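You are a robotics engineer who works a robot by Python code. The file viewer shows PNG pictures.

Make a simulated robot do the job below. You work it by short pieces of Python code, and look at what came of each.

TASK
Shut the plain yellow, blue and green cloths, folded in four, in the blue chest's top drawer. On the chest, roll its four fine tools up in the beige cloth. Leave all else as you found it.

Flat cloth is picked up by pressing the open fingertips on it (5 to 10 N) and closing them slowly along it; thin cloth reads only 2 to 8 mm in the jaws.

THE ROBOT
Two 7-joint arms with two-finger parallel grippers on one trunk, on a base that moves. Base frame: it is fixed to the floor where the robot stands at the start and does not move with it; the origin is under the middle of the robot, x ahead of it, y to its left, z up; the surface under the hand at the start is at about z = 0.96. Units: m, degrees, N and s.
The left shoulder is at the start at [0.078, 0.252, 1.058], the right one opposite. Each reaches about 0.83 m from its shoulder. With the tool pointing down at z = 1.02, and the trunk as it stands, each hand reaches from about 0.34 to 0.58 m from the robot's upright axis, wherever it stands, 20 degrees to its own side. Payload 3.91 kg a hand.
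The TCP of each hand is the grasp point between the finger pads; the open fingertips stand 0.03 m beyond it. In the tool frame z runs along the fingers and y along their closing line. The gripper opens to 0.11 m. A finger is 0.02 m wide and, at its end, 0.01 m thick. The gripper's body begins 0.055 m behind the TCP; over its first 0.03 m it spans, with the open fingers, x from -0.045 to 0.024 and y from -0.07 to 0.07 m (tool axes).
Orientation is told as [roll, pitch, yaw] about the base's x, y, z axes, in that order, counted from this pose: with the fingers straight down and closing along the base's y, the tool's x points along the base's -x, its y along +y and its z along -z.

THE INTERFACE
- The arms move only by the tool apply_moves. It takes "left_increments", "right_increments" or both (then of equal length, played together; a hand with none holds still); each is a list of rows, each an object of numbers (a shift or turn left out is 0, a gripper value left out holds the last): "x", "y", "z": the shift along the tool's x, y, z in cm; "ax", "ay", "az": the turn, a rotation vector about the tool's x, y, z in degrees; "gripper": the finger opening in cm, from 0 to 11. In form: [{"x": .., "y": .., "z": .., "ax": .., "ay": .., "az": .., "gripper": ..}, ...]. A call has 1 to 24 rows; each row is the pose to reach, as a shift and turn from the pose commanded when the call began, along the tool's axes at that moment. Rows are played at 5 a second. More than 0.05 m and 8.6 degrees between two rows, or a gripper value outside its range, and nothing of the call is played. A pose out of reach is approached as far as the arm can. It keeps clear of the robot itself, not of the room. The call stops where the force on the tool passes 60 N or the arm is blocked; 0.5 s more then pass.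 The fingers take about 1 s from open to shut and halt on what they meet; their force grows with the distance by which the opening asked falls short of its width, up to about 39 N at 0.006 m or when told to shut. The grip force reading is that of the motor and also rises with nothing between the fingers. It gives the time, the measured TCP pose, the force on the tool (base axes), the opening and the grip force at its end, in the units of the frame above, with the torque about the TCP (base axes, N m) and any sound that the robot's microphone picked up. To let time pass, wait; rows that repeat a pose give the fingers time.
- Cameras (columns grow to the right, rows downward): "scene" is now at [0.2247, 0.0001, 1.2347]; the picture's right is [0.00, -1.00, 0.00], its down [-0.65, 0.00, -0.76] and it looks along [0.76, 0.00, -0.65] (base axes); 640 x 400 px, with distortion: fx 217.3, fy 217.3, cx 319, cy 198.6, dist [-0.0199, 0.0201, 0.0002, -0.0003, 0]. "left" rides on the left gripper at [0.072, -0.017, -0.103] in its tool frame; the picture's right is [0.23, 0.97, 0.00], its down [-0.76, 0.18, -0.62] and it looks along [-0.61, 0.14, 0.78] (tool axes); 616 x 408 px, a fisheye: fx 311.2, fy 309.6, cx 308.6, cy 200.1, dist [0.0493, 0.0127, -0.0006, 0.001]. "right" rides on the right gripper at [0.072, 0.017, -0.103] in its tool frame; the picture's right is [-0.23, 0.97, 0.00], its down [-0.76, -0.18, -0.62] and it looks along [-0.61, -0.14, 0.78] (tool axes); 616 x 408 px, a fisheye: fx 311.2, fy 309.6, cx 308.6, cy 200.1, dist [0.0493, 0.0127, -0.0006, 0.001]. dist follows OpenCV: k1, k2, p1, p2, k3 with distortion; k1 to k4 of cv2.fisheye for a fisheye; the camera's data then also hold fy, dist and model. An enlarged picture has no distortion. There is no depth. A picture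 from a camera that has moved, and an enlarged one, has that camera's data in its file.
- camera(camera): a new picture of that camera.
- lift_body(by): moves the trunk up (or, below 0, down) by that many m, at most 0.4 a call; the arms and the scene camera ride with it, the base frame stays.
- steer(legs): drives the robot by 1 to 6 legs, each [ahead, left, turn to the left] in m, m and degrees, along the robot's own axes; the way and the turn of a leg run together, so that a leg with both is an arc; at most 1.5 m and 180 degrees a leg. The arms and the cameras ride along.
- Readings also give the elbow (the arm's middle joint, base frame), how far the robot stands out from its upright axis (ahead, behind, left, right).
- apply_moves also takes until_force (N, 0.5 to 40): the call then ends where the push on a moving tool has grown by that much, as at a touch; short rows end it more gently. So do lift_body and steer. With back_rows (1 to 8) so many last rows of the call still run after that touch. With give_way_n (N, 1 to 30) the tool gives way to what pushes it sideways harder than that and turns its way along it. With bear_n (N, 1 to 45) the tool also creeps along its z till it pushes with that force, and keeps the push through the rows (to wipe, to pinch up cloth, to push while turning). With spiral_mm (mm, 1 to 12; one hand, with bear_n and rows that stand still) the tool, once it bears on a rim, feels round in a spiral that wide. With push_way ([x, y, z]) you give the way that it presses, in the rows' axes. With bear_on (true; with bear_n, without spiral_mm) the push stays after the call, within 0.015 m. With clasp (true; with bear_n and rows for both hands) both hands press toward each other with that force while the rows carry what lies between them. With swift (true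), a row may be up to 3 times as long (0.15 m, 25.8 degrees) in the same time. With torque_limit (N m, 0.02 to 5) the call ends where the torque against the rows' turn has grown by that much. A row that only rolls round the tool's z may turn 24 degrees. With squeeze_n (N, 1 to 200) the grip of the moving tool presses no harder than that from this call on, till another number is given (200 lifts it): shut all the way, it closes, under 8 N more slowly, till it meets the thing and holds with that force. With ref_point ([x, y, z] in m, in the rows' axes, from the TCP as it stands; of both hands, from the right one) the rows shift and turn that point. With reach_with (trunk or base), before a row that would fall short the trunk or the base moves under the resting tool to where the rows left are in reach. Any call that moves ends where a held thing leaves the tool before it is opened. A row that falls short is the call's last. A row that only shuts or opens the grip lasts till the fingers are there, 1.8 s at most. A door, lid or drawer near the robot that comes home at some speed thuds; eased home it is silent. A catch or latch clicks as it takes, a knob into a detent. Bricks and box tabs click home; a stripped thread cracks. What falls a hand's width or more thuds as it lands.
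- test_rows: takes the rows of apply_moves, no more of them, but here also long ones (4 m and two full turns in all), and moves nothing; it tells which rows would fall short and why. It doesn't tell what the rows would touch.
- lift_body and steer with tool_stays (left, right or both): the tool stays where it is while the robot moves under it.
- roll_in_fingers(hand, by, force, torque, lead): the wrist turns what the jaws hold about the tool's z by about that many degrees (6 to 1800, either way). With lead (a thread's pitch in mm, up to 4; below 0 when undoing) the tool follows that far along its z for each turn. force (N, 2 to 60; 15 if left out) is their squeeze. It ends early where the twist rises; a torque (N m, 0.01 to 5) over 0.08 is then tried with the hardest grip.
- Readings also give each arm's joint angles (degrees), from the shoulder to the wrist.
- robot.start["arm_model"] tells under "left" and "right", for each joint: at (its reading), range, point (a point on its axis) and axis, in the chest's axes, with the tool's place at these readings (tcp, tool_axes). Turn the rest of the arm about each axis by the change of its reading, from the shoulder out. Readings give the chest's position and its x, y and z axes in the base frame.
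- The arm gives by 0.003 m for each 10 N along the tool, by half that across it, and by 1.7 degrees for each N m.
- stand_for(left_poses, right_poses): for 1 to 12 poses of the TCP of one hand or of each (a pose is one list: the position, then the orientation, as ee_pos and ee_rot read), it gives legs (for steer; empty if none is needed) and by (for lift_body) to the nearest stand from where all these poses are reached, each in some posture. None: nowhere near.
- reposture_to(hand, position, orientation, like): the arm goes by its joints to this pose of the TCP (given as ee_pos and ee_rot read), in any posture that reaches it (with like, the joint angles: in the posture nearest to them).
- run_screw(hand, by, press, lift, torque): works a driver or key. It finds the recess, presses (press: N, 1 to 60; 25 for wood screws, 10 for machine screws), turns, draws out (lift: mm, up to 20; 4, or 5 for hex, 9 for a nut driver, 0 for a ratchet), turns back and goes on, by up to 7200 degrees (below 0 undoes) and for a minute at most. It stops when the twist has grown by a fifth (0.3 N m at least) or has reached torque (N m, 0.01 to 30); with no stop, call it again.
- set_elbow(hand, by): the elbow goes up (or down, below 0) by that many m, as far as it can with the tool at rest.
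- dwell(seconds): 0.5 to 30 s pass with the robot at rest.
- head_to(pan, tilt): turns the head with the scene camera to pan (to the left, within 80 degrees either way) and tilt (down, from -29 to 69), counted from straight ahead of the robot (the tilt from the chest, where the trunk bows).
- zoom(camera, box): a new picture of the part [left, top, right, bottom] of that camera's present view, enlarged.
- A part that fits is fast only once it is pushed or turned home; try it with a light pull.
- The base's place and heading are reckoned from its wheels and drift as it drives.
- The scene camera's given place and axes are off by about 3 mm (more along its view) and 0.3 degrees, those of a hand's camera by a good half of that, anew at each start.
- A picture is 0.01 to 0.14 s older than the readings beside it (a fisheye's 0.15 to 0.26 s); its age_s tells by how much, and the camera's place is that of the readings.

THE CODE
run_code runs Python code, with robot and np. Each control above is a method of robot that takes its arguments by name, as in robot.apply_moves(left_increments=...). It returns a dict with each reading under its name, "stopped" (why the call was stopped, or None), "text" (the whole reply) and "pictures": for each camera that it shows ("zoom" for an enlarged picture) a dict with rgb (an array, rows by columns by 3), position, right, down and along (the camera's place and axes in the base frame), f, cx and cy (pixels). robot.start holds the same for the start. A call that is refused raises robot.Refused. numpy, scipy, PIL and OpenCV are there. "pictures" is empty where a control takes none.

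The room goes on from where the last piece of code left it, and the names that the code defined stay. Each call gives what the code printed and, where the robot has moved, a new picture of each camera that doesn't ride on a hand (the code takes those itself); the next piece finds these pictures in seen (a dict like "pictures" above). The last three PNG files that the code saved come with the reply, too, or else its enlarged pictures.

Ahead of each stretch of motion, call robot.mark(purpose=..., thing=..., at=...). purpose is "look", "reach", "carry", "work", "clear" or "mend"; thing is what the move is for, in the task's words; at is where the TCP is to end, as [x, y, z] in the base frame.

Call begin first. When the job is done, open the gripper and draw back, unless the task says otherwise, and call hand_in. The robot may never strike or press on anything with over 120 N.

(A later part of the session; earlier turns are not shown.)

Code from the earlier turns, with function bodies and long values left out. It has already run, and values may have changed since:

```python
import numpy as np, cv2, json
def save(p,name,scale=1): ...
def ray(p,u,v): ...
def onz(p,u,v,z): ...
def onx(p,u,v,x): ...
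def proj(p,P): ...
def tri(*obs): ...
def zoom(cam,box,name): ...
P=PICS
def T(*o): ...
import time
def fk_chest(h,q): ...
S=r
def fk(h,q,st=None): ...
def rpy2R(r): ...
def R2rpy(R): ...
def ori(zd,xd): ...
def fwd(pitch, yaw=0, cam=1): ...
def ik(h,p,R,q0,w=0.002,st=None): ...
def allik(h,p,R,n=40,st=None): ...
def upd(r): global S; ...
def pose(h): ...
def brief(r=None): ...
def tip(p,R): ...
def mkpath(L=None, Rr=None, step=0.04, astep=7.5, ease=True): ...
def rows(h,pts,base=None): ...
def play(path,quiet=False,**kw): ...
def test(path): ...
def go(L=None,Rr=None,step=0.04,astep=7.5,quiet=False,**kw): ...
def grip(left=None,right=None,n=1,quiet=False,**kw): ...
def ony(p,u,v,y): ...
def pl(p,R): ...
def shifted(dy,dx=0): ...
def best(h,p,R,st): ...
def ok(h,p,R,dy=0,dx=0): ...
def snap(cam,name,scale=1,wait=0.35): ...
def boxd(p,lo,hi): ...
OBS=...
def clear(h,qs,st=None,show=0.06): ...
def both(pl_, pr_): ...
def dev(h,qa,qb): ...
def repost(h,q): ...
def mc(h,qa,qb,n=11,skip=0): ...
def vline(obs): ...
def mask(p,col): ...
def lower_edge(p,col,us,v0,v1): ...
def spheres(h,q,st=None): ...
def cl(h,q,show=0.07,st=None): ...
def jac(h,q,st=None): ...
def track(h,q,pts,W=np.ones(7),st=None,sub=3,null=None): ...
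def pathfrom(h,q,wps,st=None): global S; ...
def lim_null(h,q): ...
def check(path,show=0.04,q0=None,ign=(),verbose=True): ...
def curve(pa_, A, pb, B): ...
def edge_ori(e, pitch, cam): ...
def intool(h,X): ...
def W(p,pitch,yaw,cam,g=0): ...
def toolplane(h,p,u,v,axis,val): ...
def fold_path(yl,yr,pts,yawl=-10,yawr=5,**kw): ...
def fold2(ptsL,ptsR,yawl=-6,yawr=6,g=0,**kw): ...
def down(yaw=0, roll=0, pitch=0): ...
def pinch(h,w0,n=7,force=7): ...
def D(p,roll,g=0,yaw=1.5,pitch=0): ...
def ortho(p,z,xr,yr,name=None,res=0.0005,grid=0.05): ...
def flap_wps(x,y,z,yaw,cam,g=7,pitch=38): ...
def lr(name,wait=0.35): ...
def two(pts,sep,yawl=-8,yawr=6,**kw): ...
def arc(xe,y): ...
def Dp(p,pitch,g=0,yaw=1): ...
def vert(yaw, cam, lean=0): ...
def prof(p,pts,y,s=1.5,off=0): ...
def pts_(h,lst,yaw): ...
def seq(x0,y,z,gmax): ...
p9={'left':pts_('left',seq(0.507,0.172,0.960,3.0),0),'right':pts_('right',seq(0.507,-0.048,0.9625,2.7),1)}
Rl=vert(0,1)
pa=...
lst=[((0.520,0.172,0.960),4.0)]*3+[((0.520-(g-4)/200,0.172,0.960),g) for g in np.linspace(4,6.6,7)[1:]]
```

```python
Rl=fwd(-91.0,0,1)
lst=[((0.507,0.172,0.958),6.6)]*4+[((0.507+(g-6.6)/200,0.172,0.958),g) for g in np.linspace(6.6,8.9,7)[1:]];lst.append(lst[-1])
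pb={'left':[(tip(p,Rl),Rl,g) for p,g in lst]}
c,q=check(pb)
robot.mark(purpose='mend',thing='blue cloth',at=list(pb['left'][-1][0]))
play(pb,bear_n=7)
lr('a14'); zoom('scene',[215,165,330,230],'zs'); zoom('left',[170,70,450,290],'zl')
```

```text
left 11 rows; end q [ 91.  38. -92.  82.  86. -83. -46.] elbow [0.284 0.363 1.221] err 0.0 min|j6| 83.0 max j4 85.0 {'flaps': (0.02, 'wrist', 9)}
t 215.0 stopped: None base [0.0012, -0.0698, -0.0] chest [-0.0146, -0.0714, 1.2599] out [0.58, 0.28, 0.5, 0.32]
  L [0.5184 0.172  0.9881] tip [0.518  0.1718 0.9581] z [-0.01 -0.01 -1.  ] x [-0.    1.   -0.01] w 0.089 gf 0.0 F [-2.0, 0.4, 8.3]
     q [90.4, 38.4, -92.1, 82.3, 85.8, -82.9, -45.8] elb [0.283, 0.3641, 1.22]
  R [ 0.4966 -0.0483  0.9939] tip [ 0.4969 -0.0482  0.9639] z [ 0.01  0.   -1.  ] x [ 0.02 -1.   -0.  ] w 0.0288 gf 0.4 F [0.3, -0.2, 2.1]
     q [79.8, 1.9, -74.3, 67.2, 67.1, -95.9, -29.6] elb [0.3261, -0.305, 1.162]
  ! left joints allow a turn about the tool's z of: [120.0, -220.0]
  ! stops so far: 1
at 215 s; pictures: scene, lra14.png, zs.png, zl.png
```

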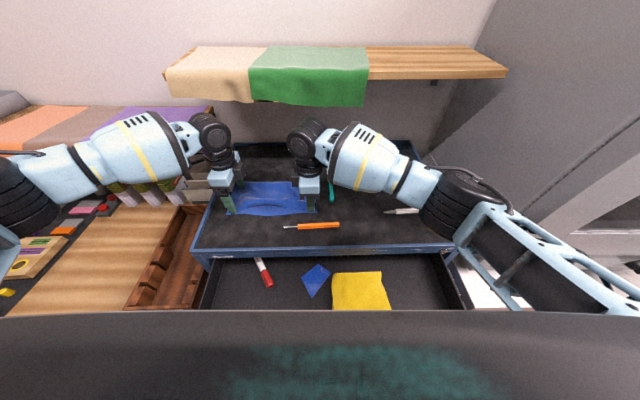

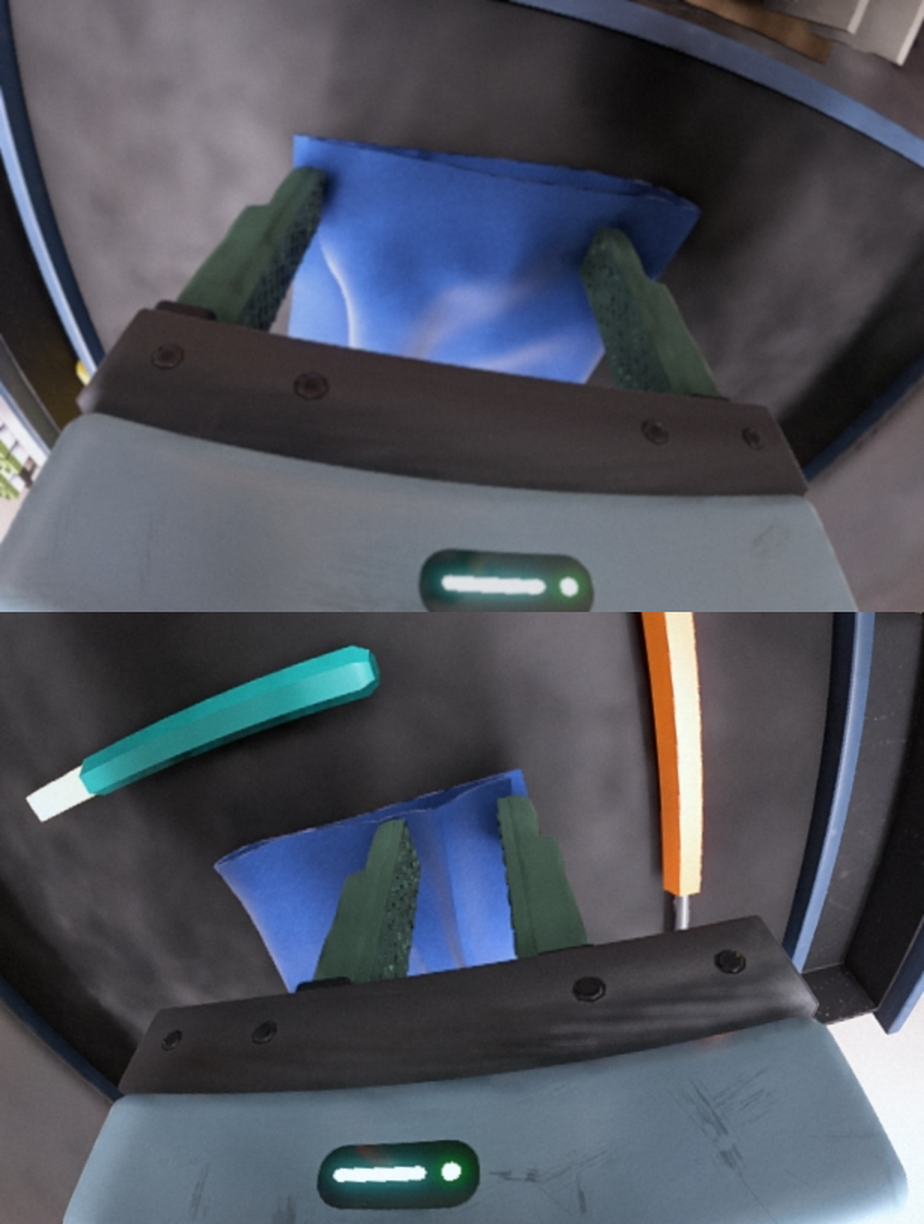

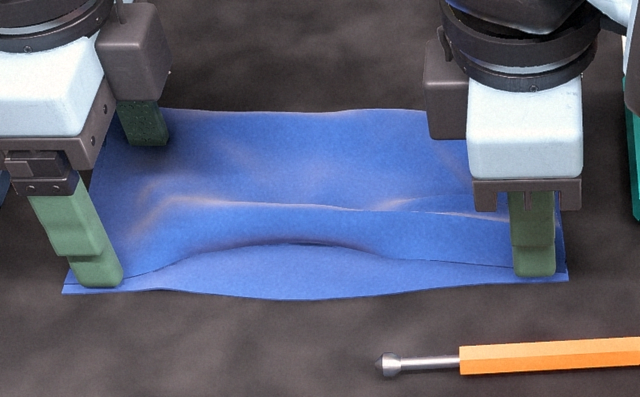

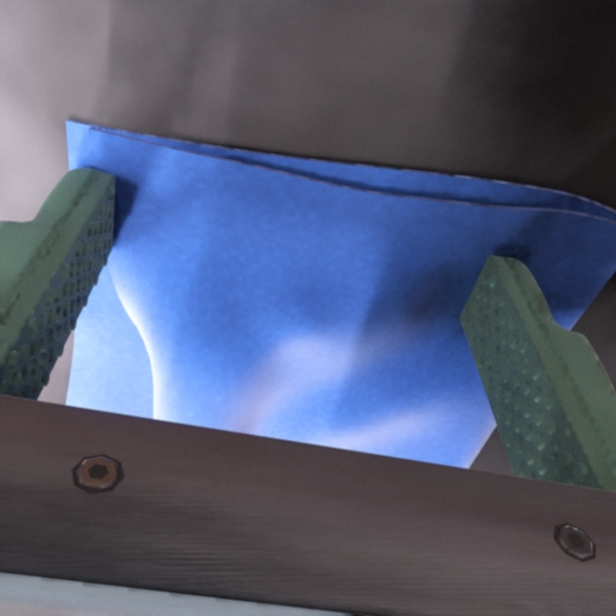

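```python
Rl=fwd(-89.3,0,1);Rr_=fwd(-88,1,-1)
ds=[0,0,0,0.002,0.004,0.006,0.007,0.007]
pb={'left':[(tip((0.518,0.172+d,0.958),Rl),Rl,8.9) for d in ds],'right':[(tip((0.497,-0.048-d,0.9625),Rr_),Rr_,2.9) for d in ds]}
robot.mark(purpose='work',thing='blue cloth',at=list(pb['left'][-1][0]))
play(pb,bear_n=6)
lr('a15'); zoom('scene',[215,165,330,230],'zs')
```

```text
t 216.8 stopped: None base [0.0012, -0.0698, -0.0] chest [-0.0145, -0.0714, 1.2599] out [0.58, 0.28, 0.51, 0.32]
  L [0.5176 0.178  0.9885] tip [0.5177 0.1777 0.9585] z [ 0.   -0.01 -1.  ] x [-0.    1.   -0.01] w 0.0893 gf 0.0 F [0.2, -3.2, 5.5]
     q [90.3, 39.7, -91.9, 83.5, 85.2, -82.2, -45.8] elb [0.2789, 0.3699, 1.22]
  R [ 0.496  -0.0525  0.9931] tip [ 0.4971 -0.0524  0.9631] z [ 0.04  0.   -1.  ] x [ 0.02 -1.   -0.  ] w 0.0288 gf 0.0 F [-0.5, 3.2, 5.5]
     q [79.4, 3.2, -74.6, 69.8, 66.0, -95.4, -28.6] elb [0.3249, -0.3129, 1.16]
  ! left joints allow a turn about the tool's z of: [120.0, -220.0]
  ! right joints allow a turn about the tool's z of: [220.0, -140.0]
  ! stops so far: 1
at 217 s; pictures: scene, lra15.png, zs.png
```

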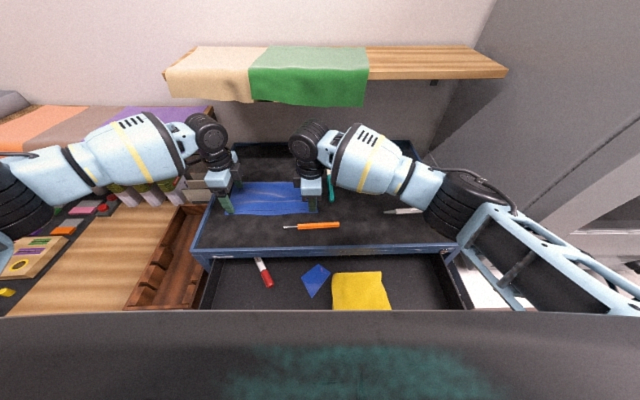

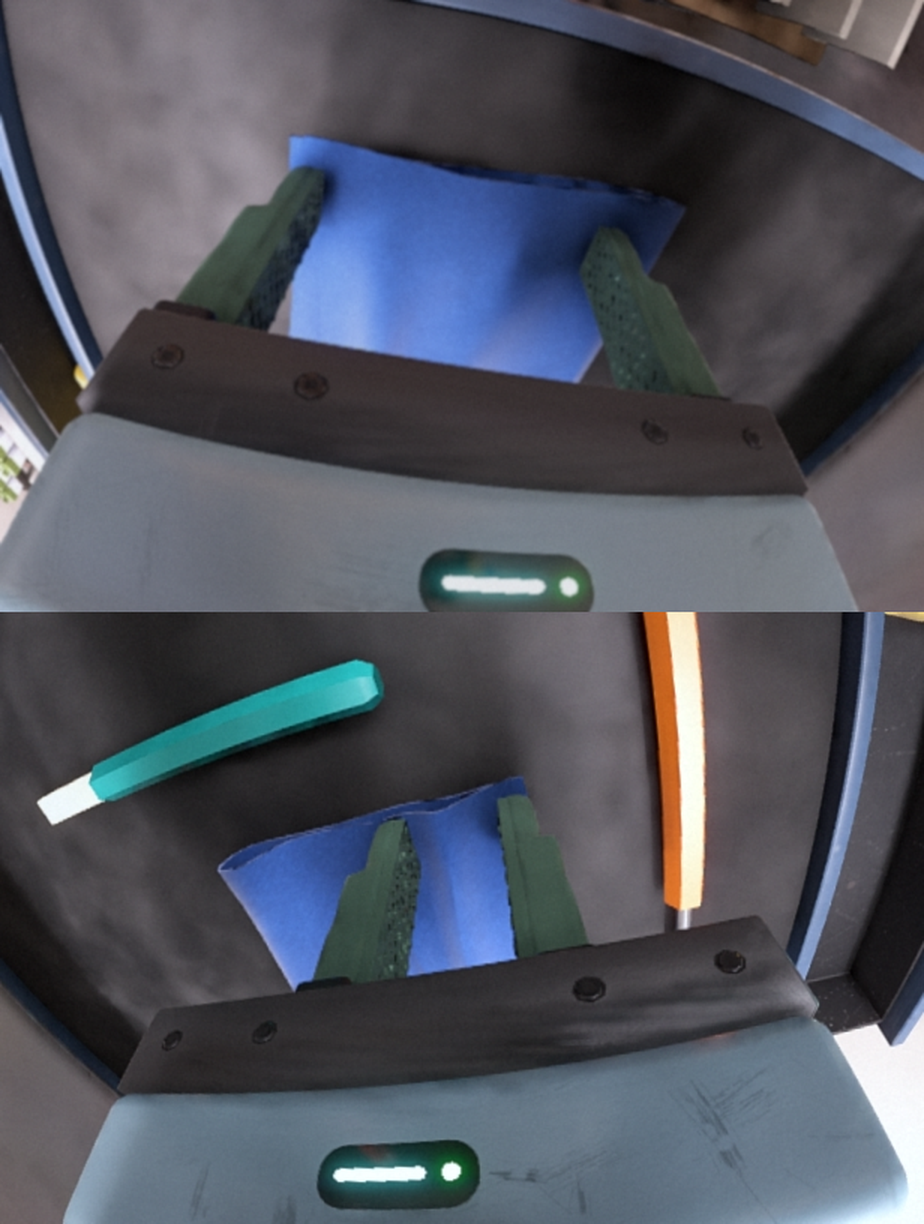

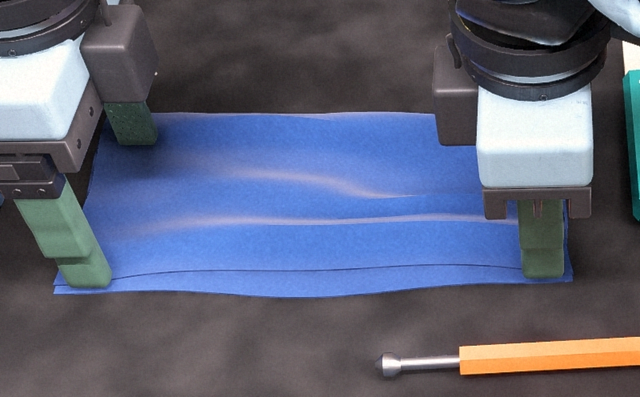

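```python
cL=onz(P['la15'],290/1.5,136/1.5,0.957);cR=onz(P['ra15'],523/1.5,(777-612)/1.5,0.957)
print(cL,cR,[onz(P['zs'],u,v,0.958).round(3) for u,v in [(52,293),(573,282),(310,297),(310,115),(110,113)]])
ym=0.0635
pL=mkpath([(tip([0.516,0.177,0.975],vert(0,1)),vert(0,1),8.5),(tip([0.514,0.155,1.0],vert(25,1)),vert(25,1),8),D([0.52,0.085,1.005],0,7.6,yaw=-12),D([0.523,ym,0.985],0,7.6,yaw=1.5)],step=0.035)
print(np.round(vert(90,1),2),np.round(down(0),2))
pR=mkpath(None,[(tip([0.497,-0.053,0.98],vert(1,-1)),vert(1,-1),3),W([0.495,-0.11,1.05],-62,5,-1,5),W([0.505,-0.20,1.16],-12,10,-1,7),W([0.48,-0.25,1.32],2,28,-1,7)],step=0.04)
pp=both(pL,pR);c,q=check(pp);test(pp)
```

```text
[0.4585 0.1963 0.957 ] [ 0.4743 -0.0668  0.957 ] [array([0.466, 0.195, 0.958]), array([ 0.473, -0.068,  0.958]), array([0.463, 0.065, 0.958]), array([0.596, 0.085, 0.958]), array([0.597, 0.2  , 0.958])]
[[-1.  0.  0.]
 [ 0.  1.  0.]
 [ 0.  0. -1.]] [[-1.  0.  0.]
 [ 0.  1.  0.]
 [ 0.  0. -1.]]
left 17 rows; end q [ 92.  25. -90.  79.  85. -87.  55.] elbow [0.318 0.294 1.226] err 0.0 min|j6| 84.0 max j4 86.0 {'shelf': (0.035, 'wrist', 13), 'flaps': (0.01, 'wrist', 16)}
right 17 rows; end q [ 92.  69. -71. 138.  17. -42. -14.] elbow [ 0.151 -0.624  1.252] err 0.0 min|j6| 42.0 max j4 139.0 {'oven': (0.004, 'upper', 7), 'flaps': (0.038, 'wrist', 0)}
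17 rows: every row is in reach
at 217 s; pictures: scene
```

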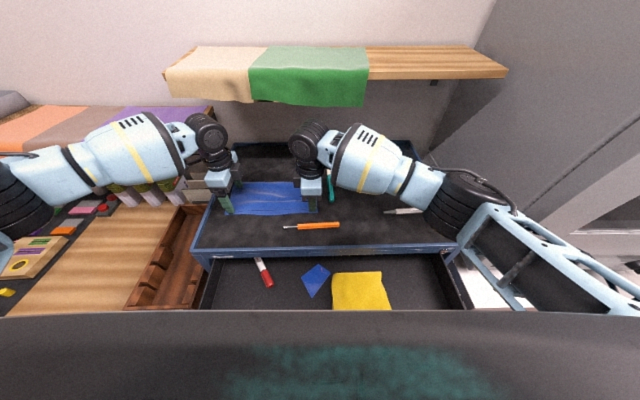

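```python
import itertools
res=[]
for (x1,y1,z1,p1_,w1),(x2,y2,z2,p2_,w2) in itertools.product([(0.495,-0.11,1.05,-62,5),(0.48,-0.09,1.04,-55,10),(0.47,-0.08,1.04,-45,15),(0.49,-0.08,1.04,-50,5),(0.46,-0.10,1.04,-60,20)],[(0.505,-0.20,1.16,-12,10),(0.48,-0.17,1.13,-12,20),(0.47,-0.15,1.13,-15,30),(0.49,-0.14,1.13,-10,15),(0.46,-0.18,1.13,-25,30)]):
    pR=mkpath(None,[(tip([0.497,-0.053,0.98],vert(1,-1)),vert(1,-1),3),W([x1,y1,z1],p1_,w1,-1,5),W([x2,y2,z2],p2_,w2,-1,7),W([0.48,-0.25,1.32],2,28,-1,7)],step=0.04)
    pp=both(pL,pR);c,q=check(pp,verbose=False,ign=('flaps','shelf'))
    res.append((c,(x1,y1,z1,p1_,w1),(x2,y2,z2,p2_,w2),q['right'].round()))
res.sort(key=lambda r:-r[0])
for r in res[:6]: print(r)
```

```text
(0.013, (0.47, -0.08, 1.04, -45, 15), (0.46, -0.18, 1.13, -25, 30), array([ 86.,  68., -64., 138.,  19., -42., -17.]))
(0.012, (0.47, -0.08, 1.04, -45, 15), (0.48, -0.17, 1.13, -12, 20), array([ 94.,  69., -73., 138.,  17., -41., -13.]))
(0.011, (0.47, -0.08, 1.04, -45, 15), (0.49, -0.14, 1.13, -10, 15), array([ 96.,  70., -76., 138.,  16., -41., -11.]))
(0.01, (0.47, -0.08, 1.04, -45, 15), (0.47, -0.15, 1.13, -15, 30), array([ 90.,  69., -69., 138.,  18., -42., -15.]))
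(0.01, (0.46, -0.1, 1.04, -60, 20), (0.47, -0.15, 1.13, -15, 30), array([ 81.,  67., -59., 138.,  21., -43., -20.]))
(0.01, (0.46, -0.1, 1.04, -60, 20), (0.49, -0.14, 1.13, -10, 15), array([ 90.,  69., -69., 138.,  18., -42., -15.]))
at 217 s; pictures: none, as the robot has not moved
```

```python
pR=mkpath(None,[(tip([0.497,-0.053,0.98],vert(1,-1)),vert(1,-1),3),W([0.47,-0.08,1.04],-45,15,-1,5),W([0.46,-0.18,1.13],-25,30,-1,7),W([0.48,-0.25,1.32],2,28,-1,7)],step=0.04)
qs=track('right',S['right_joint angles'],pR['right'],sub=2,null=lim_null)
for q_ in qs:
    J=fk('right',q_)[2]
    print(q_.round(),J[3].round(3),J[1].round(3),round(min(boxd(c,*OBS['oven'])-r for nm,c,r in spheres('right',q_)),3))
```

```text
[ 81.   3. -73.  69.  68. -98. -29.] [ 0.327 -0.311  1.169] [ 0.005 -0.323  1.257] 0.139
[ 81.   6. -74.  78.  64. -96. -26.] [ 0.328 -0.331  1.17 ] [ 0.005 -0.323  1.257] 0.119
[ 81.  10. -75.  87.  59. -94. -23.] [ 0.326 -0.351  1.169] [ 0.005 -0.323  1.257] 0.1
[ 81.  13. -77.  96.  54. -92. -20.] [ 0.324 -0.37   1.167] [ 0.005 -0.323  1.257] 0.081
[ 80.  16. -79. 104.  47. -90. -18.] [ 0.32  -0.388  1.164] [ 0.005 -0.323  1.257] 0.064
[ 80.  19. -81. 111.  40. -89. -15.] [ 0.315 -0.406  1.163] [ 0.005 -0.323  1.257] 0.049
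[ 80.  23. -83. 117.  33. -87. -14.] [ 0.31  -0.423  1.162] [ 0.005 -0.323  1.257] 0.034
[ 80.  28. -83. 124.  28. -83. -15.] [ 0.298 -0.455  1.165] [ 0.005 -0.323  1.257] 0.013
[ 80.  38. -82. 131.  26. -76. -18.] [ 0.273 -0.506  1.175] [ 0.005 -0.323  1.257] 0.017
[ 80.  49. -80. 136.  25. -66. -22.] [ 0.236 -0.556  1.189] [ 0.005 -0.323  1.257] 0.031
[ 80.  57. -78. 139.  24. -57. -24.] [ 0.206 -0.585  1.202] [ 0.005 -0.323  1.257] 0.049
[ 81.  61. -75. 140.  22. -53. -22.] [ 0.185 -0.601  1.211] [ 0.005 -0.323  1.257] 0.054
[ 82.  65. -72. 141.  21. -49. -21.] [ 0.167 -0.613  1.22 ] [ 0.005 -0.323  1.257] 0.055
[ 83.  68. -69. 140.  20. -46. -19.] [ 0.155 -0.621  1.229] [ 0.005 -0.323  1.257] 0.054
[ 85.  68. -66. 139.  20. -43. -18.] [ 0.152 -0.623  1.236] [ 0.005 -0.323  1.257] 0.051
[ 86.  68. -64. 138.  19. -42. -17.] [ 0.154 -0.622  1.239] [ 0.005 -0.323  1.257] 0.049
at 217 s; pictures: none, as the robot has not moved
```

```python
rng=np.random.default_rng(1);res=[]
t0=time.time()
for k in range(70):
    a=(rng.uniform(0.46,0.51),rng.uniform(-0.1,-0.05),rng.uniform(1.01,1.05),rng.uniform(-55,-25),rng.uniform(-5,15))
    b=(rng.uniform(0.46,0.54),rng.uniform(-0.25,-0.12),rng.uniform(1.03,1.1),rng.uniform(-20,5),rng.uniform(0,30))
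    pR=mkpath(None,[(tip([0.497,-0.053,0.98],vert(1,-1)),vert(1,-1),3),W(a[:3],a[3],a[4],-1,5),W(b[:3],b[3],b[4],-1,7),W([0.48,-0.25,1.32],2,28,-1,7)],step=0.04)
    qs=track('right',S['right_joint angles'],pR['right'],sub=2,null=lim_null)
    qq=np.vstack([qs,(qs[1:]+qs[:-1])/2])
    d=min(boxd(c,*OBS[o])-r for q_ in qq for nm,c,r in spheres('right',q_) for o in ('oven','drawer','chest') if nm!='fing')
    res.append((round(d,3),np.round(a,3),np.round(b,3),qs[-1].round(),qs[:,3].max().round(),len(qs)))
res.sort(key=lambda r:-r[0])
for r in res[:6]: print(r)
print(time.time()-t0)
```

```text
(np.float64(0.017), array([  0.498,  -0.086,   1.029, -25.578,  14.233]), array([  0.518,  -0.18 ,   1.049, -15.984,  29.098]), array([100.,  70., -80., 138.,  15., -41.,  -9.]), np.float64(138.0), 24)
(np.float64(0.017), array([  0.509,  -0.08 ,   1.03 , -49.59 ,  11.43 ]), array([  0.487,  -0.16 ,   1.045, -11.216,  11.527]), array([101.,  70., -82., 138.,  14., -41.,  -8.]), np.float64(140.0), 24)
(np.float64(0.016), array([  0.473,  -0.096,   1.02 , -32.106,   8.958]), array([ 0.47 , -0.201,  1.059, -3.375, 13.678]), array([110.,  70., -91., 138.,  12., -40.,  -3.]), np.float64(141.0), 23)
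(np.float64(0.015), array([  0.47 ,  -0.073,   1.028, -26.281,  14.083]), array([ 0.524, -0.163,  1.089,  3.469,  0.679]), array([110.,  70., -91., 138.,  12., -40.,  -4.]), np.float64(138.0), 23)
(np.float64(0.015), array([  0.482,  -0.056,   1.025, -39.88 ,  13.605]), array([ 0.479, -0.156,  1.064, -0.316, 10.79 ]), array([110.,  70., -91., 138.,  12., -40.,  -4.]), np.float64(140.0), 24)
(np.float64(0.015), array([  0.488,  -0.055,   1.044, -27.35 ,  13.701]), array([  0.507,  -0.185,   1.033, -17.439,  15.718]), array([104.,  70., -85., 138.,  14., -40.,  -7.]), np.float64(138.0), 28)
3.4218358993530273
at 217 s; pictures: none, as the robot has not moved
```

```python
pR=mkpath(None,[(tip([0.497,-0.053,0.98],vert(1,-1)),vert(1,-1),3),W([0.505,-0.08,1.03],-49,11,-1,5),W([0.487,-0.16,1.05],-12,13,-1,7),W([0.48,-0.25,1.32],2,28,-1,7)],step=0.044,astep=8)
pL=mkpath([(tip([0.516,0.177,0.975],vert(0,1)),vert(0,1),8.5),(tip([0.512,0.155,0.995],vert(25,1)),vert(25,1),8),D([0.516,0.085,0.998],0,7.6,yaw=-12),D([0.522,ym,0.98],0,7.6,yaw=1.5)],step=0.035)
pp=both(pL,pR);c,q=check(pp);test(pp)
if c>0.008:
    robot.mark(purpose='reach',thing='blue cloth',at=list(pp['left'][-1][0]))
    play(pp)
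    snap('scene','s16',2);snap('left','l16',1.5); zoom('scene',[215,165,330,230],'zs')
```

```text
left 24 rows; end q [ 91.  25. -90.  79.  85. -86.  56.] elbow [0.318 0.294 1.222] err 0.0 min|j6| 84.0 max j4 86.0 {'flaps': (0.012, 'wrist', 23)}
right 24 rows; end q [101.  70. -81. 138.  15. -41.  -9.] elbow [ 0.147 -0.626  1.269] err 0.0 min|j6| 41.0 max j4 140.0 {'oven': (0.016, 'upper', 11), 'flaps': (0.037, 'wrist', 0), 'chest': (0.023, 'body', 14)}
24 rows: every row is in reach
t 222.1 stopped: None base [0.0012, -0.0698, -0.0] chest [-0.0133, -0.0711, 1.2596] out [0.57, 0.28, 0.43, 0.62]
  L [0.5225 0.0642 1.0057] tip [0.5225 0.0645 0.9757] z [ 0.    0.01 -1.  ] x [-1.   -0.02 -0.  ] w 0.0763 gf 0.2 F [-0.2, 0.1, 0.2]
     q [90.9, 24.9, -89.4, 78.9, 83.8, -86.7, 55.3] elb [0.3189, 0.2941, 1.218]
  R [ 0.456  -0.2643  1.3173] tip [ 0.4825 -0.2503  1.3181] z [0.88 0.47 0.03] x [ 0.47 -0.88  0.01] w 0.0707 gf 0.1 F [-0.1, -1.4, -3.2]
     q [101.2, 69.8, -81.3, 137.6, 15.2, -41.0, -9.2] elb [0.149, -0.6248, 1.2691]
  ! left joints allow a turn about the tool's z of: [220.0, -120.0]
  ! right joints allow a turn about the tool's z of: [280.0, -200.0]
  ! stops so far: 1
at 222 s; pictures: scene, s16.png, l16.png, zs.png
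```

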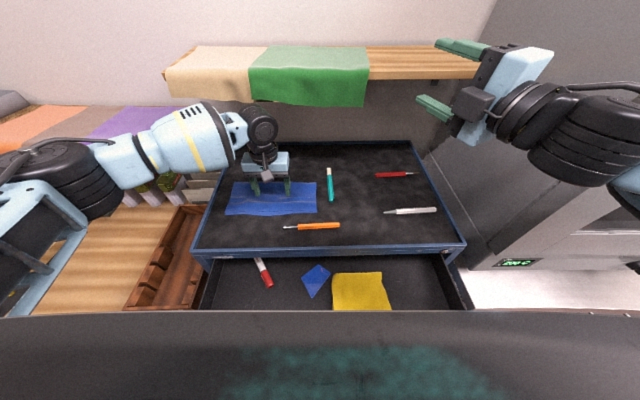

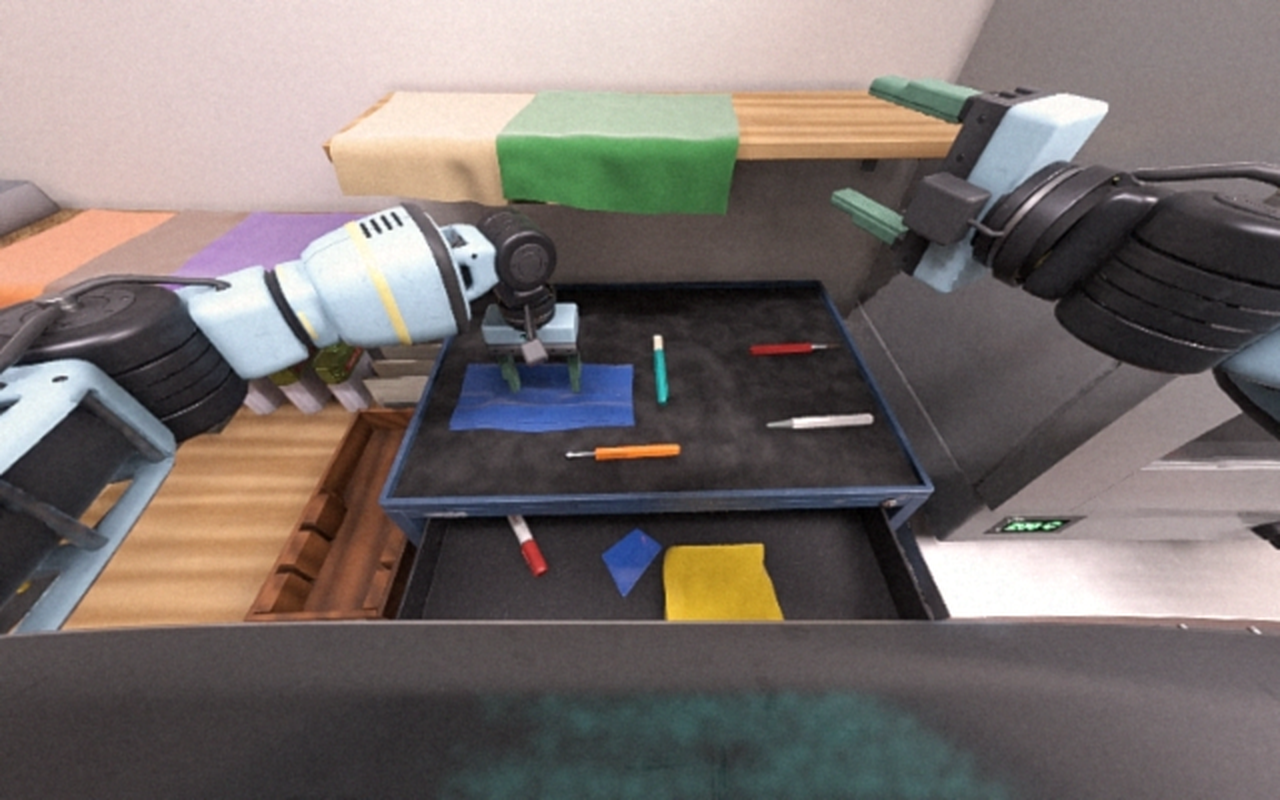

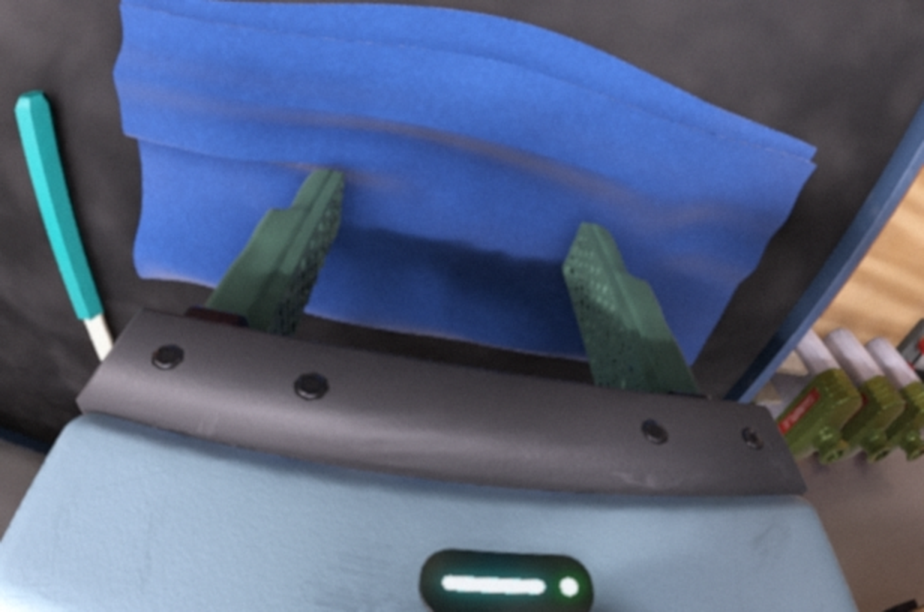

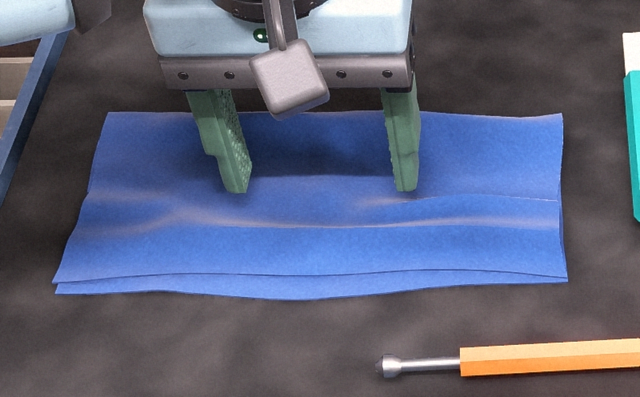

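```python
robot.mark(purpose='reach',thing='blue cloth',at=[0.524,ym,0.987])
r=go([D([0.524,ym,0.953],0,7.6,yaw=1.5)],step=0.005,until_force=3)
pinch('left',7.6,9,8)
snap('left','l17',1.5); zoom('scene',[215,165,330,230],'zs')
```

```text
ENDED EARLY stopped in row 6 (left hand): the force on the tool changed by as much as was asked; the commanded pose now lies on the row's line, as far along as the tool got 0.004936598018879014
t 223.8 stopped: stopped in row 6 (left hand): the force on the tool changed by as much as was asked; the commanded pose now lies on the row's line, as far along as the tool got base [0.0012, -0.0698, -0.0] chest [-0.0136, -0.0709, 1.2596] out [0.58, 0.28, 0.43, 0.62]
  L [0.5234 0.0635 0.9879] tip [0.5235 0.0635 0.9579] z [ 0.  0. -1.] x [-1.   -0.03 -0.  ] w 0.0763 gf 0.0 F [0.2, -0.1, 1.2]
     q [89.0, 24.5, -89.6, 77.9, 82.6, -85.1, 55.2] elb [0.3182, 0.2921, 1.208]
  R [ 0.4558 -0.2639  1.3168] tip [ 0.4823 -0.2499  1.3176] z [0.88 0.47 0.03] x [ 0.47 -0.88  0.01] w 0.0707 gf 0.0 F [0.2, -1.4, -3.1]
     q [101.1, 69.7, -81.3, 137.6, 14.9, -41.0, -9.1] elb [0.149, -0.6248, 1.2691]
  ! left joints allow a turn about the tool's z of: [220.0, -120.0]
  ! stops so far: 1
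  ! stopped in row 6 (left hand): the force on the tool changed by as much as was asked; the commanded pose now lies on the row's line, as far along as the tool got
t 228.2 stopped: None base [0.0012, -0.0698, -0.0] chest [-0.0138, -0.0711, 1.2597] out [0.58, 0.28, 0.43, 0.62]
  L [0.5236 0.0636 0.9875] tip [0.5238 0.0635 0.9575] z [ 0.01 -0.   -1.  ] x [-1.   -0.03 -0.01] w 0.0087 gf 39.7 F [0.6, -1.3, 7.4]
     q [88.8, 24.7, -89.3, 77.9, 82.4, -84.9, 55.2] elb [0.3171, 0.293, 1.2071]
  R [ 0.4556 -0.2643  1.317 ] tip [ 0.4821 -0.2503  1.3179] z [0.88 0.47 0.03] x [ 0.47 -0.88  0.01] w 0.0707 gf 0.0 F [0.0, -1.3, -3.1]
     q [101.1, 69.7, -81.3, 137.7, 14.9, -41.0, -9.1] elb [0.149, -0.6248, 1.2691]
  ! left joints allow a turn about the tool's z of: [220.0, -120.0]
  ! stops so far: 1
at 228 s; pictures: scene, l17.png, zs.png
```

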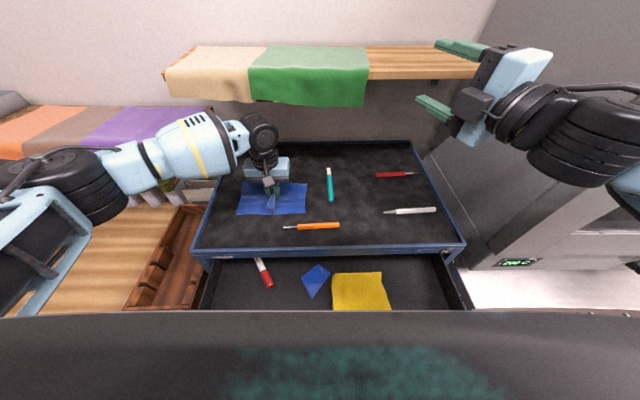

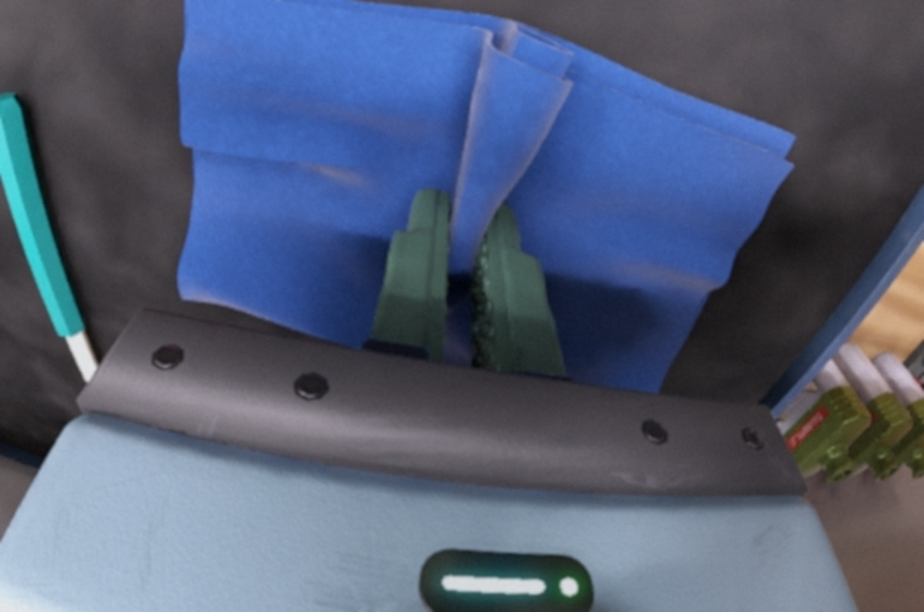

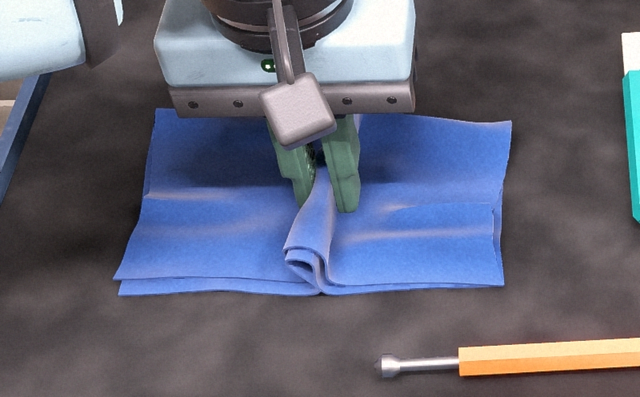

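```python
robot.mark(purpose='work',thing='blue cloth',at=[0.51,0.063,1.025])
r=go([D([0.519,ym,0.975],0,0),D([0.508,0.063,0.995],0,0)],step=0.008)
snap('left','l18',1.5); zoom('scene',[225,160,325,230],'zs')
```

```text
t 230.1 stopped: None base [0.0012, -0.0698, -0.0] chest [-0.0134, -0.0709, 1.2596] out [0.56, 0.28, 0.44, 0.62]
  L [0.5085 0.0635 1.0212] tip [0.5083 0.0637 0.9912] z [-0.01  0.01 -1.  ] x [-1.   -0.03  0.01] w 0.0084 gf 37.8 F [0.1, 0.1, 0.0]
     q [91.2, 26.4, -87.6, 83.1, 84.2, -89.1, 58.3] elb [0.3162, 0.3019, 1.2221]
  R [ 0.4559 -0.2641  1.3171] tip [ 0.4824 -0.2501  1.318 ] z [0.88 0.47 0.03] x [ 0.47 -0.88  0.01] w 0.0707 gf 0.0 F [0.3, -1.8, -3.3]
     q [101.1, 69.8, -81.3, 137.7, 15.0, -41.0, -9.1] elb [0.149, -0.6248, 1.2691]
  ! left joints allow a turn about the tool's z of: [230.0, -110.0]
  ! stops so far: 1
at 230 s; pictures: scene, l18.png, zs.png
```

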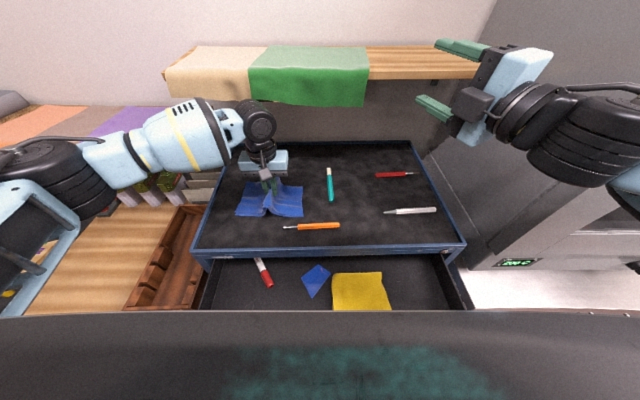

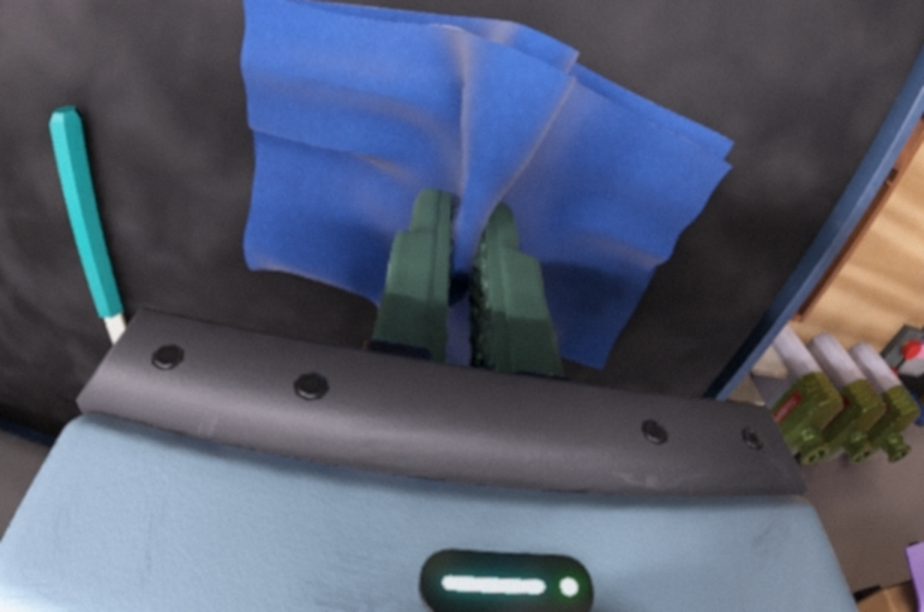

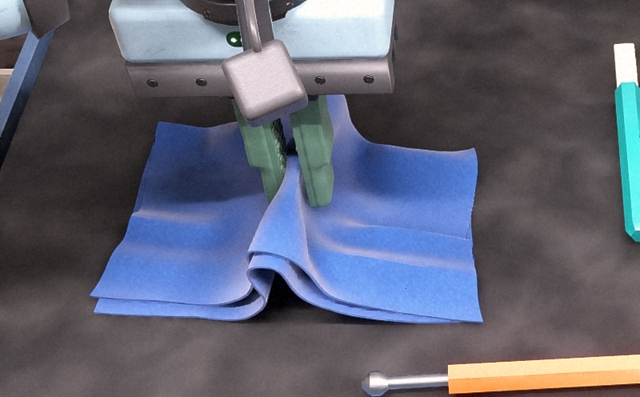

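```python
pth=mkpath([D([0.495,0.062,1.03],0,0),D([0.483,0.058,1.07],0,0),D([0.48,0.05,1.095],3,0)],step=0.016)
c,q=check(pth)
robot.mark(purpose='work',thing='blue cloth',at=list(pth['left'][-1][0]))
play(pth)
snap('left','l19',1.5); zoom('scene',[205,140,325,230],'zs'); snap('right','r19',1.5)
```

```text
left 8 rows; end q [ 99.  29. -82.  91.  92. -96.  64.] elbow [0.312 0.316 1.266] err 0.0 min|j6| 90.0 max j4 91.0 {'flaps': (0.025, 'wrist', 0)}
t 232.1 stopped: None base [0.0012, -0.0698, -0.0] chest [-0.0136, -0.071, 1.2597] out [0.53, 0.28, 0.46, 0.62]
  L [0.4789 0.0513 1.1255] tip [0.479  0.0497 1.0955] z [ 0.   -0.05 -1.  ] x [-1.   -0.02 -0.  ] w 0.0084 gf 38.0 F [-0.2, 0.1, -0.1]
     q [98.9, 29.1, -81.4, 91.4, 92.3, -96.3, 63.9] elb [0.312, 0.3172, 1.266]
  R [ 0.4559 -0.2641  1.3169] tip [ 0.4824 -0.2501  1.3177] z [0.88 0.47 0.03] x [ 0.47 -0.88  0.01] w 0.0707 gf 0.2 F [0.4, -1.6, -3.4]
     q [101.0, 69.7, -81.3, 137.6, 14.9, -41.0, -9.1] elb [0.149, -0.6248, 1.2691]
  ! left joints allow a turn about the tool's z of: [230.0, -110.0]
  ! stops so far: 1
at 233 s; pictures: scene, l19.png, zs.png, r19.png
```

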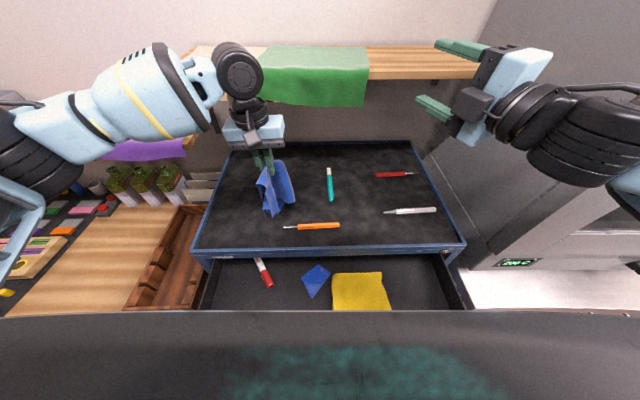

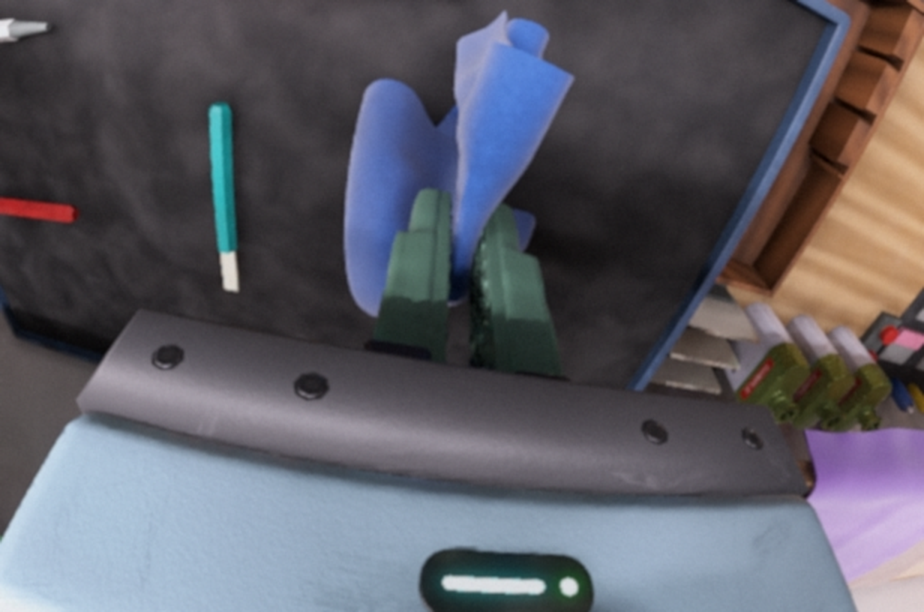

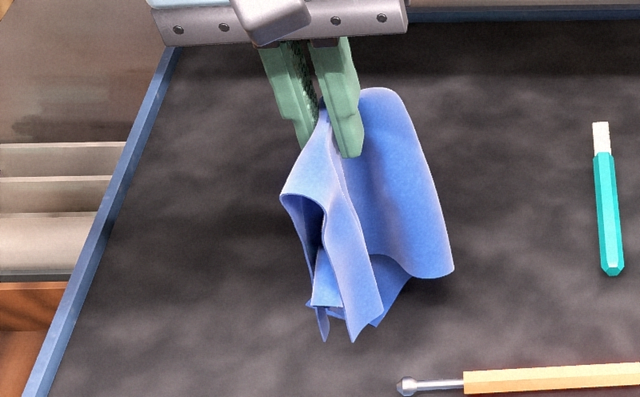

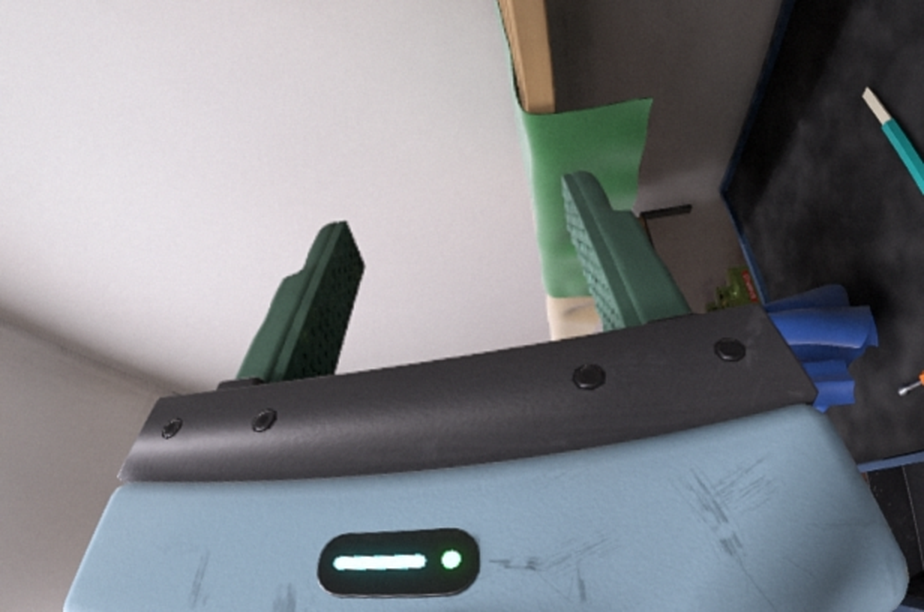

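```python
zoom('scene',[245,155,305,225],'zs');zoom('right',[490,170,610,290],'zr');zoom('left',[200,0,420,220],'zl')
```

```text
at 233 s; pictures: zs.png, zr.png, zl.png
```

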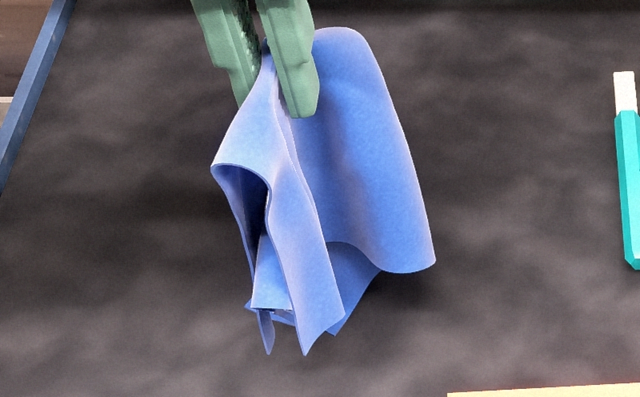

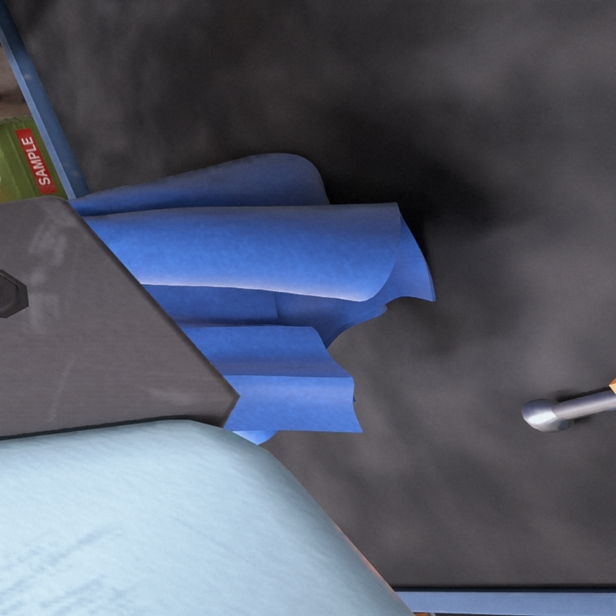

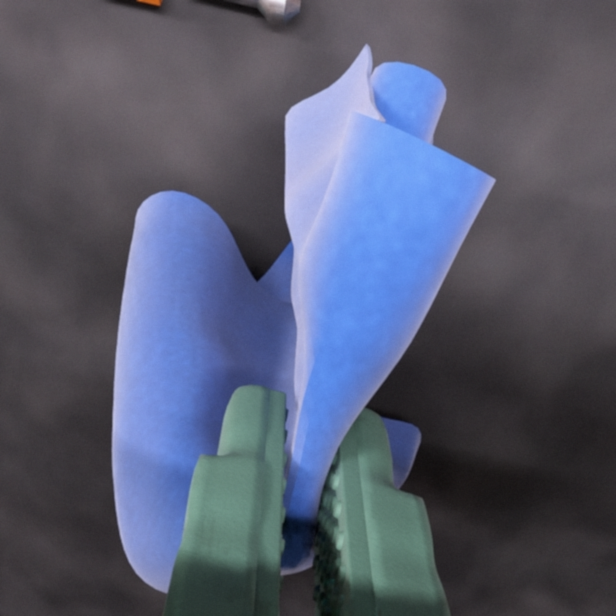

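```python
print('outer arch',T(('zs',212,165,1),('zl',493,180,1)))
print('outer near-right corner',T(('zs',305,355,1),('zr',361,432,1)),T(('zs',305,355,1),('zl',366,46,1)))
print('inner arch',T(('zs',265,306,1),('zl',412,65,1)),T(('zs',255,306,1),('zr',258,444,1)))
print('lowest',T(('zs',336,335,1),('zr',435,300,1)))
print('flute bottom',T(('zs',410,273,1),('zr',365,301,1)),T(('zs',435,262,1),('zr',398,204,1)))
print('left',T(('zs',245,306,1),('zl',420,428,1)))
print(S['left_opening'] if 'left_opening' in S else [k for k in S.keys()])
```

```text
outer arch (array([0.4201, 0.0617, 1.1215]), [0.0001, 0.0001])
outer near-right corner (array([0.419 , 0.0457, 1.01  ]), [0.0022, 0.0022]) (array([0.4153, 0.0444, 1.0115]), [0.0004, 0.0004])
inner arch (array([0.4142, 0.0543, 1.0466]), [0.0005, 0.0005]) (array([0.4204, 0.0614, 1.039 ]), [0.0001, 0.0001])
lowest (array([0.4667, 0.0448, 0.9629]), [0.002, 0.002])
flute bottom (array([0.4619, 0.0032, 1.0163]), [0.0029, 0.0029]) (array([ 0.4937, -0.0029,  0.9918]), [0.0057, 0.0057])
left (array([0.5929, 0.1372, 0.8281]), [0.0004, 0.0004])
['stopped', 'text', 'time', 'left_ee_pos', 'left_ee_rot', 'left_wrist_force', 'left_torque', 'left_gripper_width', 'left_grasp_force', 'left_joint angles', 'left_elbow', 'right_ee_pos', 'right_ee_rot', 'right_wrist_force', 'right_torque', 'right_gripper_width', 'right_grasp_force', 'right_joint angles', 'right_elbow', "left joints allow a turn about the tool's z of", 'trunk travel left (down, up)', 'robot x, y, heading', 'stands out', 'chest position', 'chest axes', 'head pan, tilt', 'stops so far', 'pictures']
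at 233 s; pictures: none, as the robot has not moved
```

```python
for yaw in (1,-15,-30):
    pth=mkpath([Dp([0.49,0.05,1.10],25,0,yaw/2),Dp([0.505,0.05,1.115],55,0,yaw)],step=0.02,astep=6)
    print(yaw);c,q=check(pth);test(pth)
```

```text
1
left 11 rows; end q [ 99.  36. -94. 126.  33. -89.  93.] elbow [0.292 0.353 1.258] err 0.0 min|j6| 87.0 max j4 126.0 {}
11 rows: every row is in reach
-15
left 11 rows; end q [ 93.  45. -88. 128.  34. -72.  76.] elbow [0.26  0.397 1.238] err 0.0 min|j6| 72.0 max j4 128.0 {}
11 rows: every row is in reach
-30
left 12 rows; end q [ 89.  52. -82. 126.  43. -56.  56.] elbow [0.232 0.425 1.225] err 0.0 min|j6| 56.0 max j4 126.0 {}
12 rows: every row is in reach
at 233 s; pictures: scene
```

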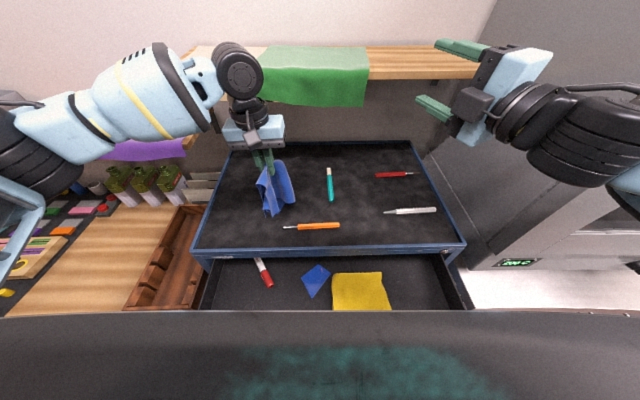

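```python
pth=mkpath([Dp([0.488,0.05,1.098],25,0,-8),Dp([0.50,0.05,1.11],55,0,-20)],step=0.02,astep=6)
robot.mark(purpose='mend',thing='blue cloth',at=list(pth['left'][-1][0]))
play(pth)
snap('left','l20',1.5);snap('scene','s20',2,0); zoom('scene',[235,125,325,225],'zs');zoom('right',[460,130,616,290],'zr')
```

```text
t 235.5 stopped: None base [0.0012, -0.0698, -0.0] chest [-0.0136, -0.0708, 1.2597] out [0.51, 0.28, 0.55, 0.62]
  L [0.4768 0.0589 1.1269] tip [0.4999 0.0503 1.1097] z [ 0.77 -0.29 -0.57] x [-0.54  0.2  -0.82] w 0.0084 gf 38.3 F [0.0, -2.3, 0.9]
     q [91.8, 48.5, -87.3, 128.6, 35.0, -66.2, 70.8] elb [0.2481, 0.41, 1.2322]
  R [ 0.4558 -0.264   1.317 ] tip [ 0.4823 -0.25    1.3179] z [0.88 0.47 0.03] x [ 0.47 -0.88  0.01] w 0.0707 gf 0.1 F [-0.3, -1.7, -3.1]
     q [101.0, 69.7, -81.3, 137.6, 14.9, -41.0, -9.1] elb [0.149, -0.6248, 1.2691]
  ! left joints allow a turn about the tool's z of: [290.0, -180.0]
  ! stops so far: 1
at 236 s; pictures: scene, s20.png, zs.png, zr.png
```

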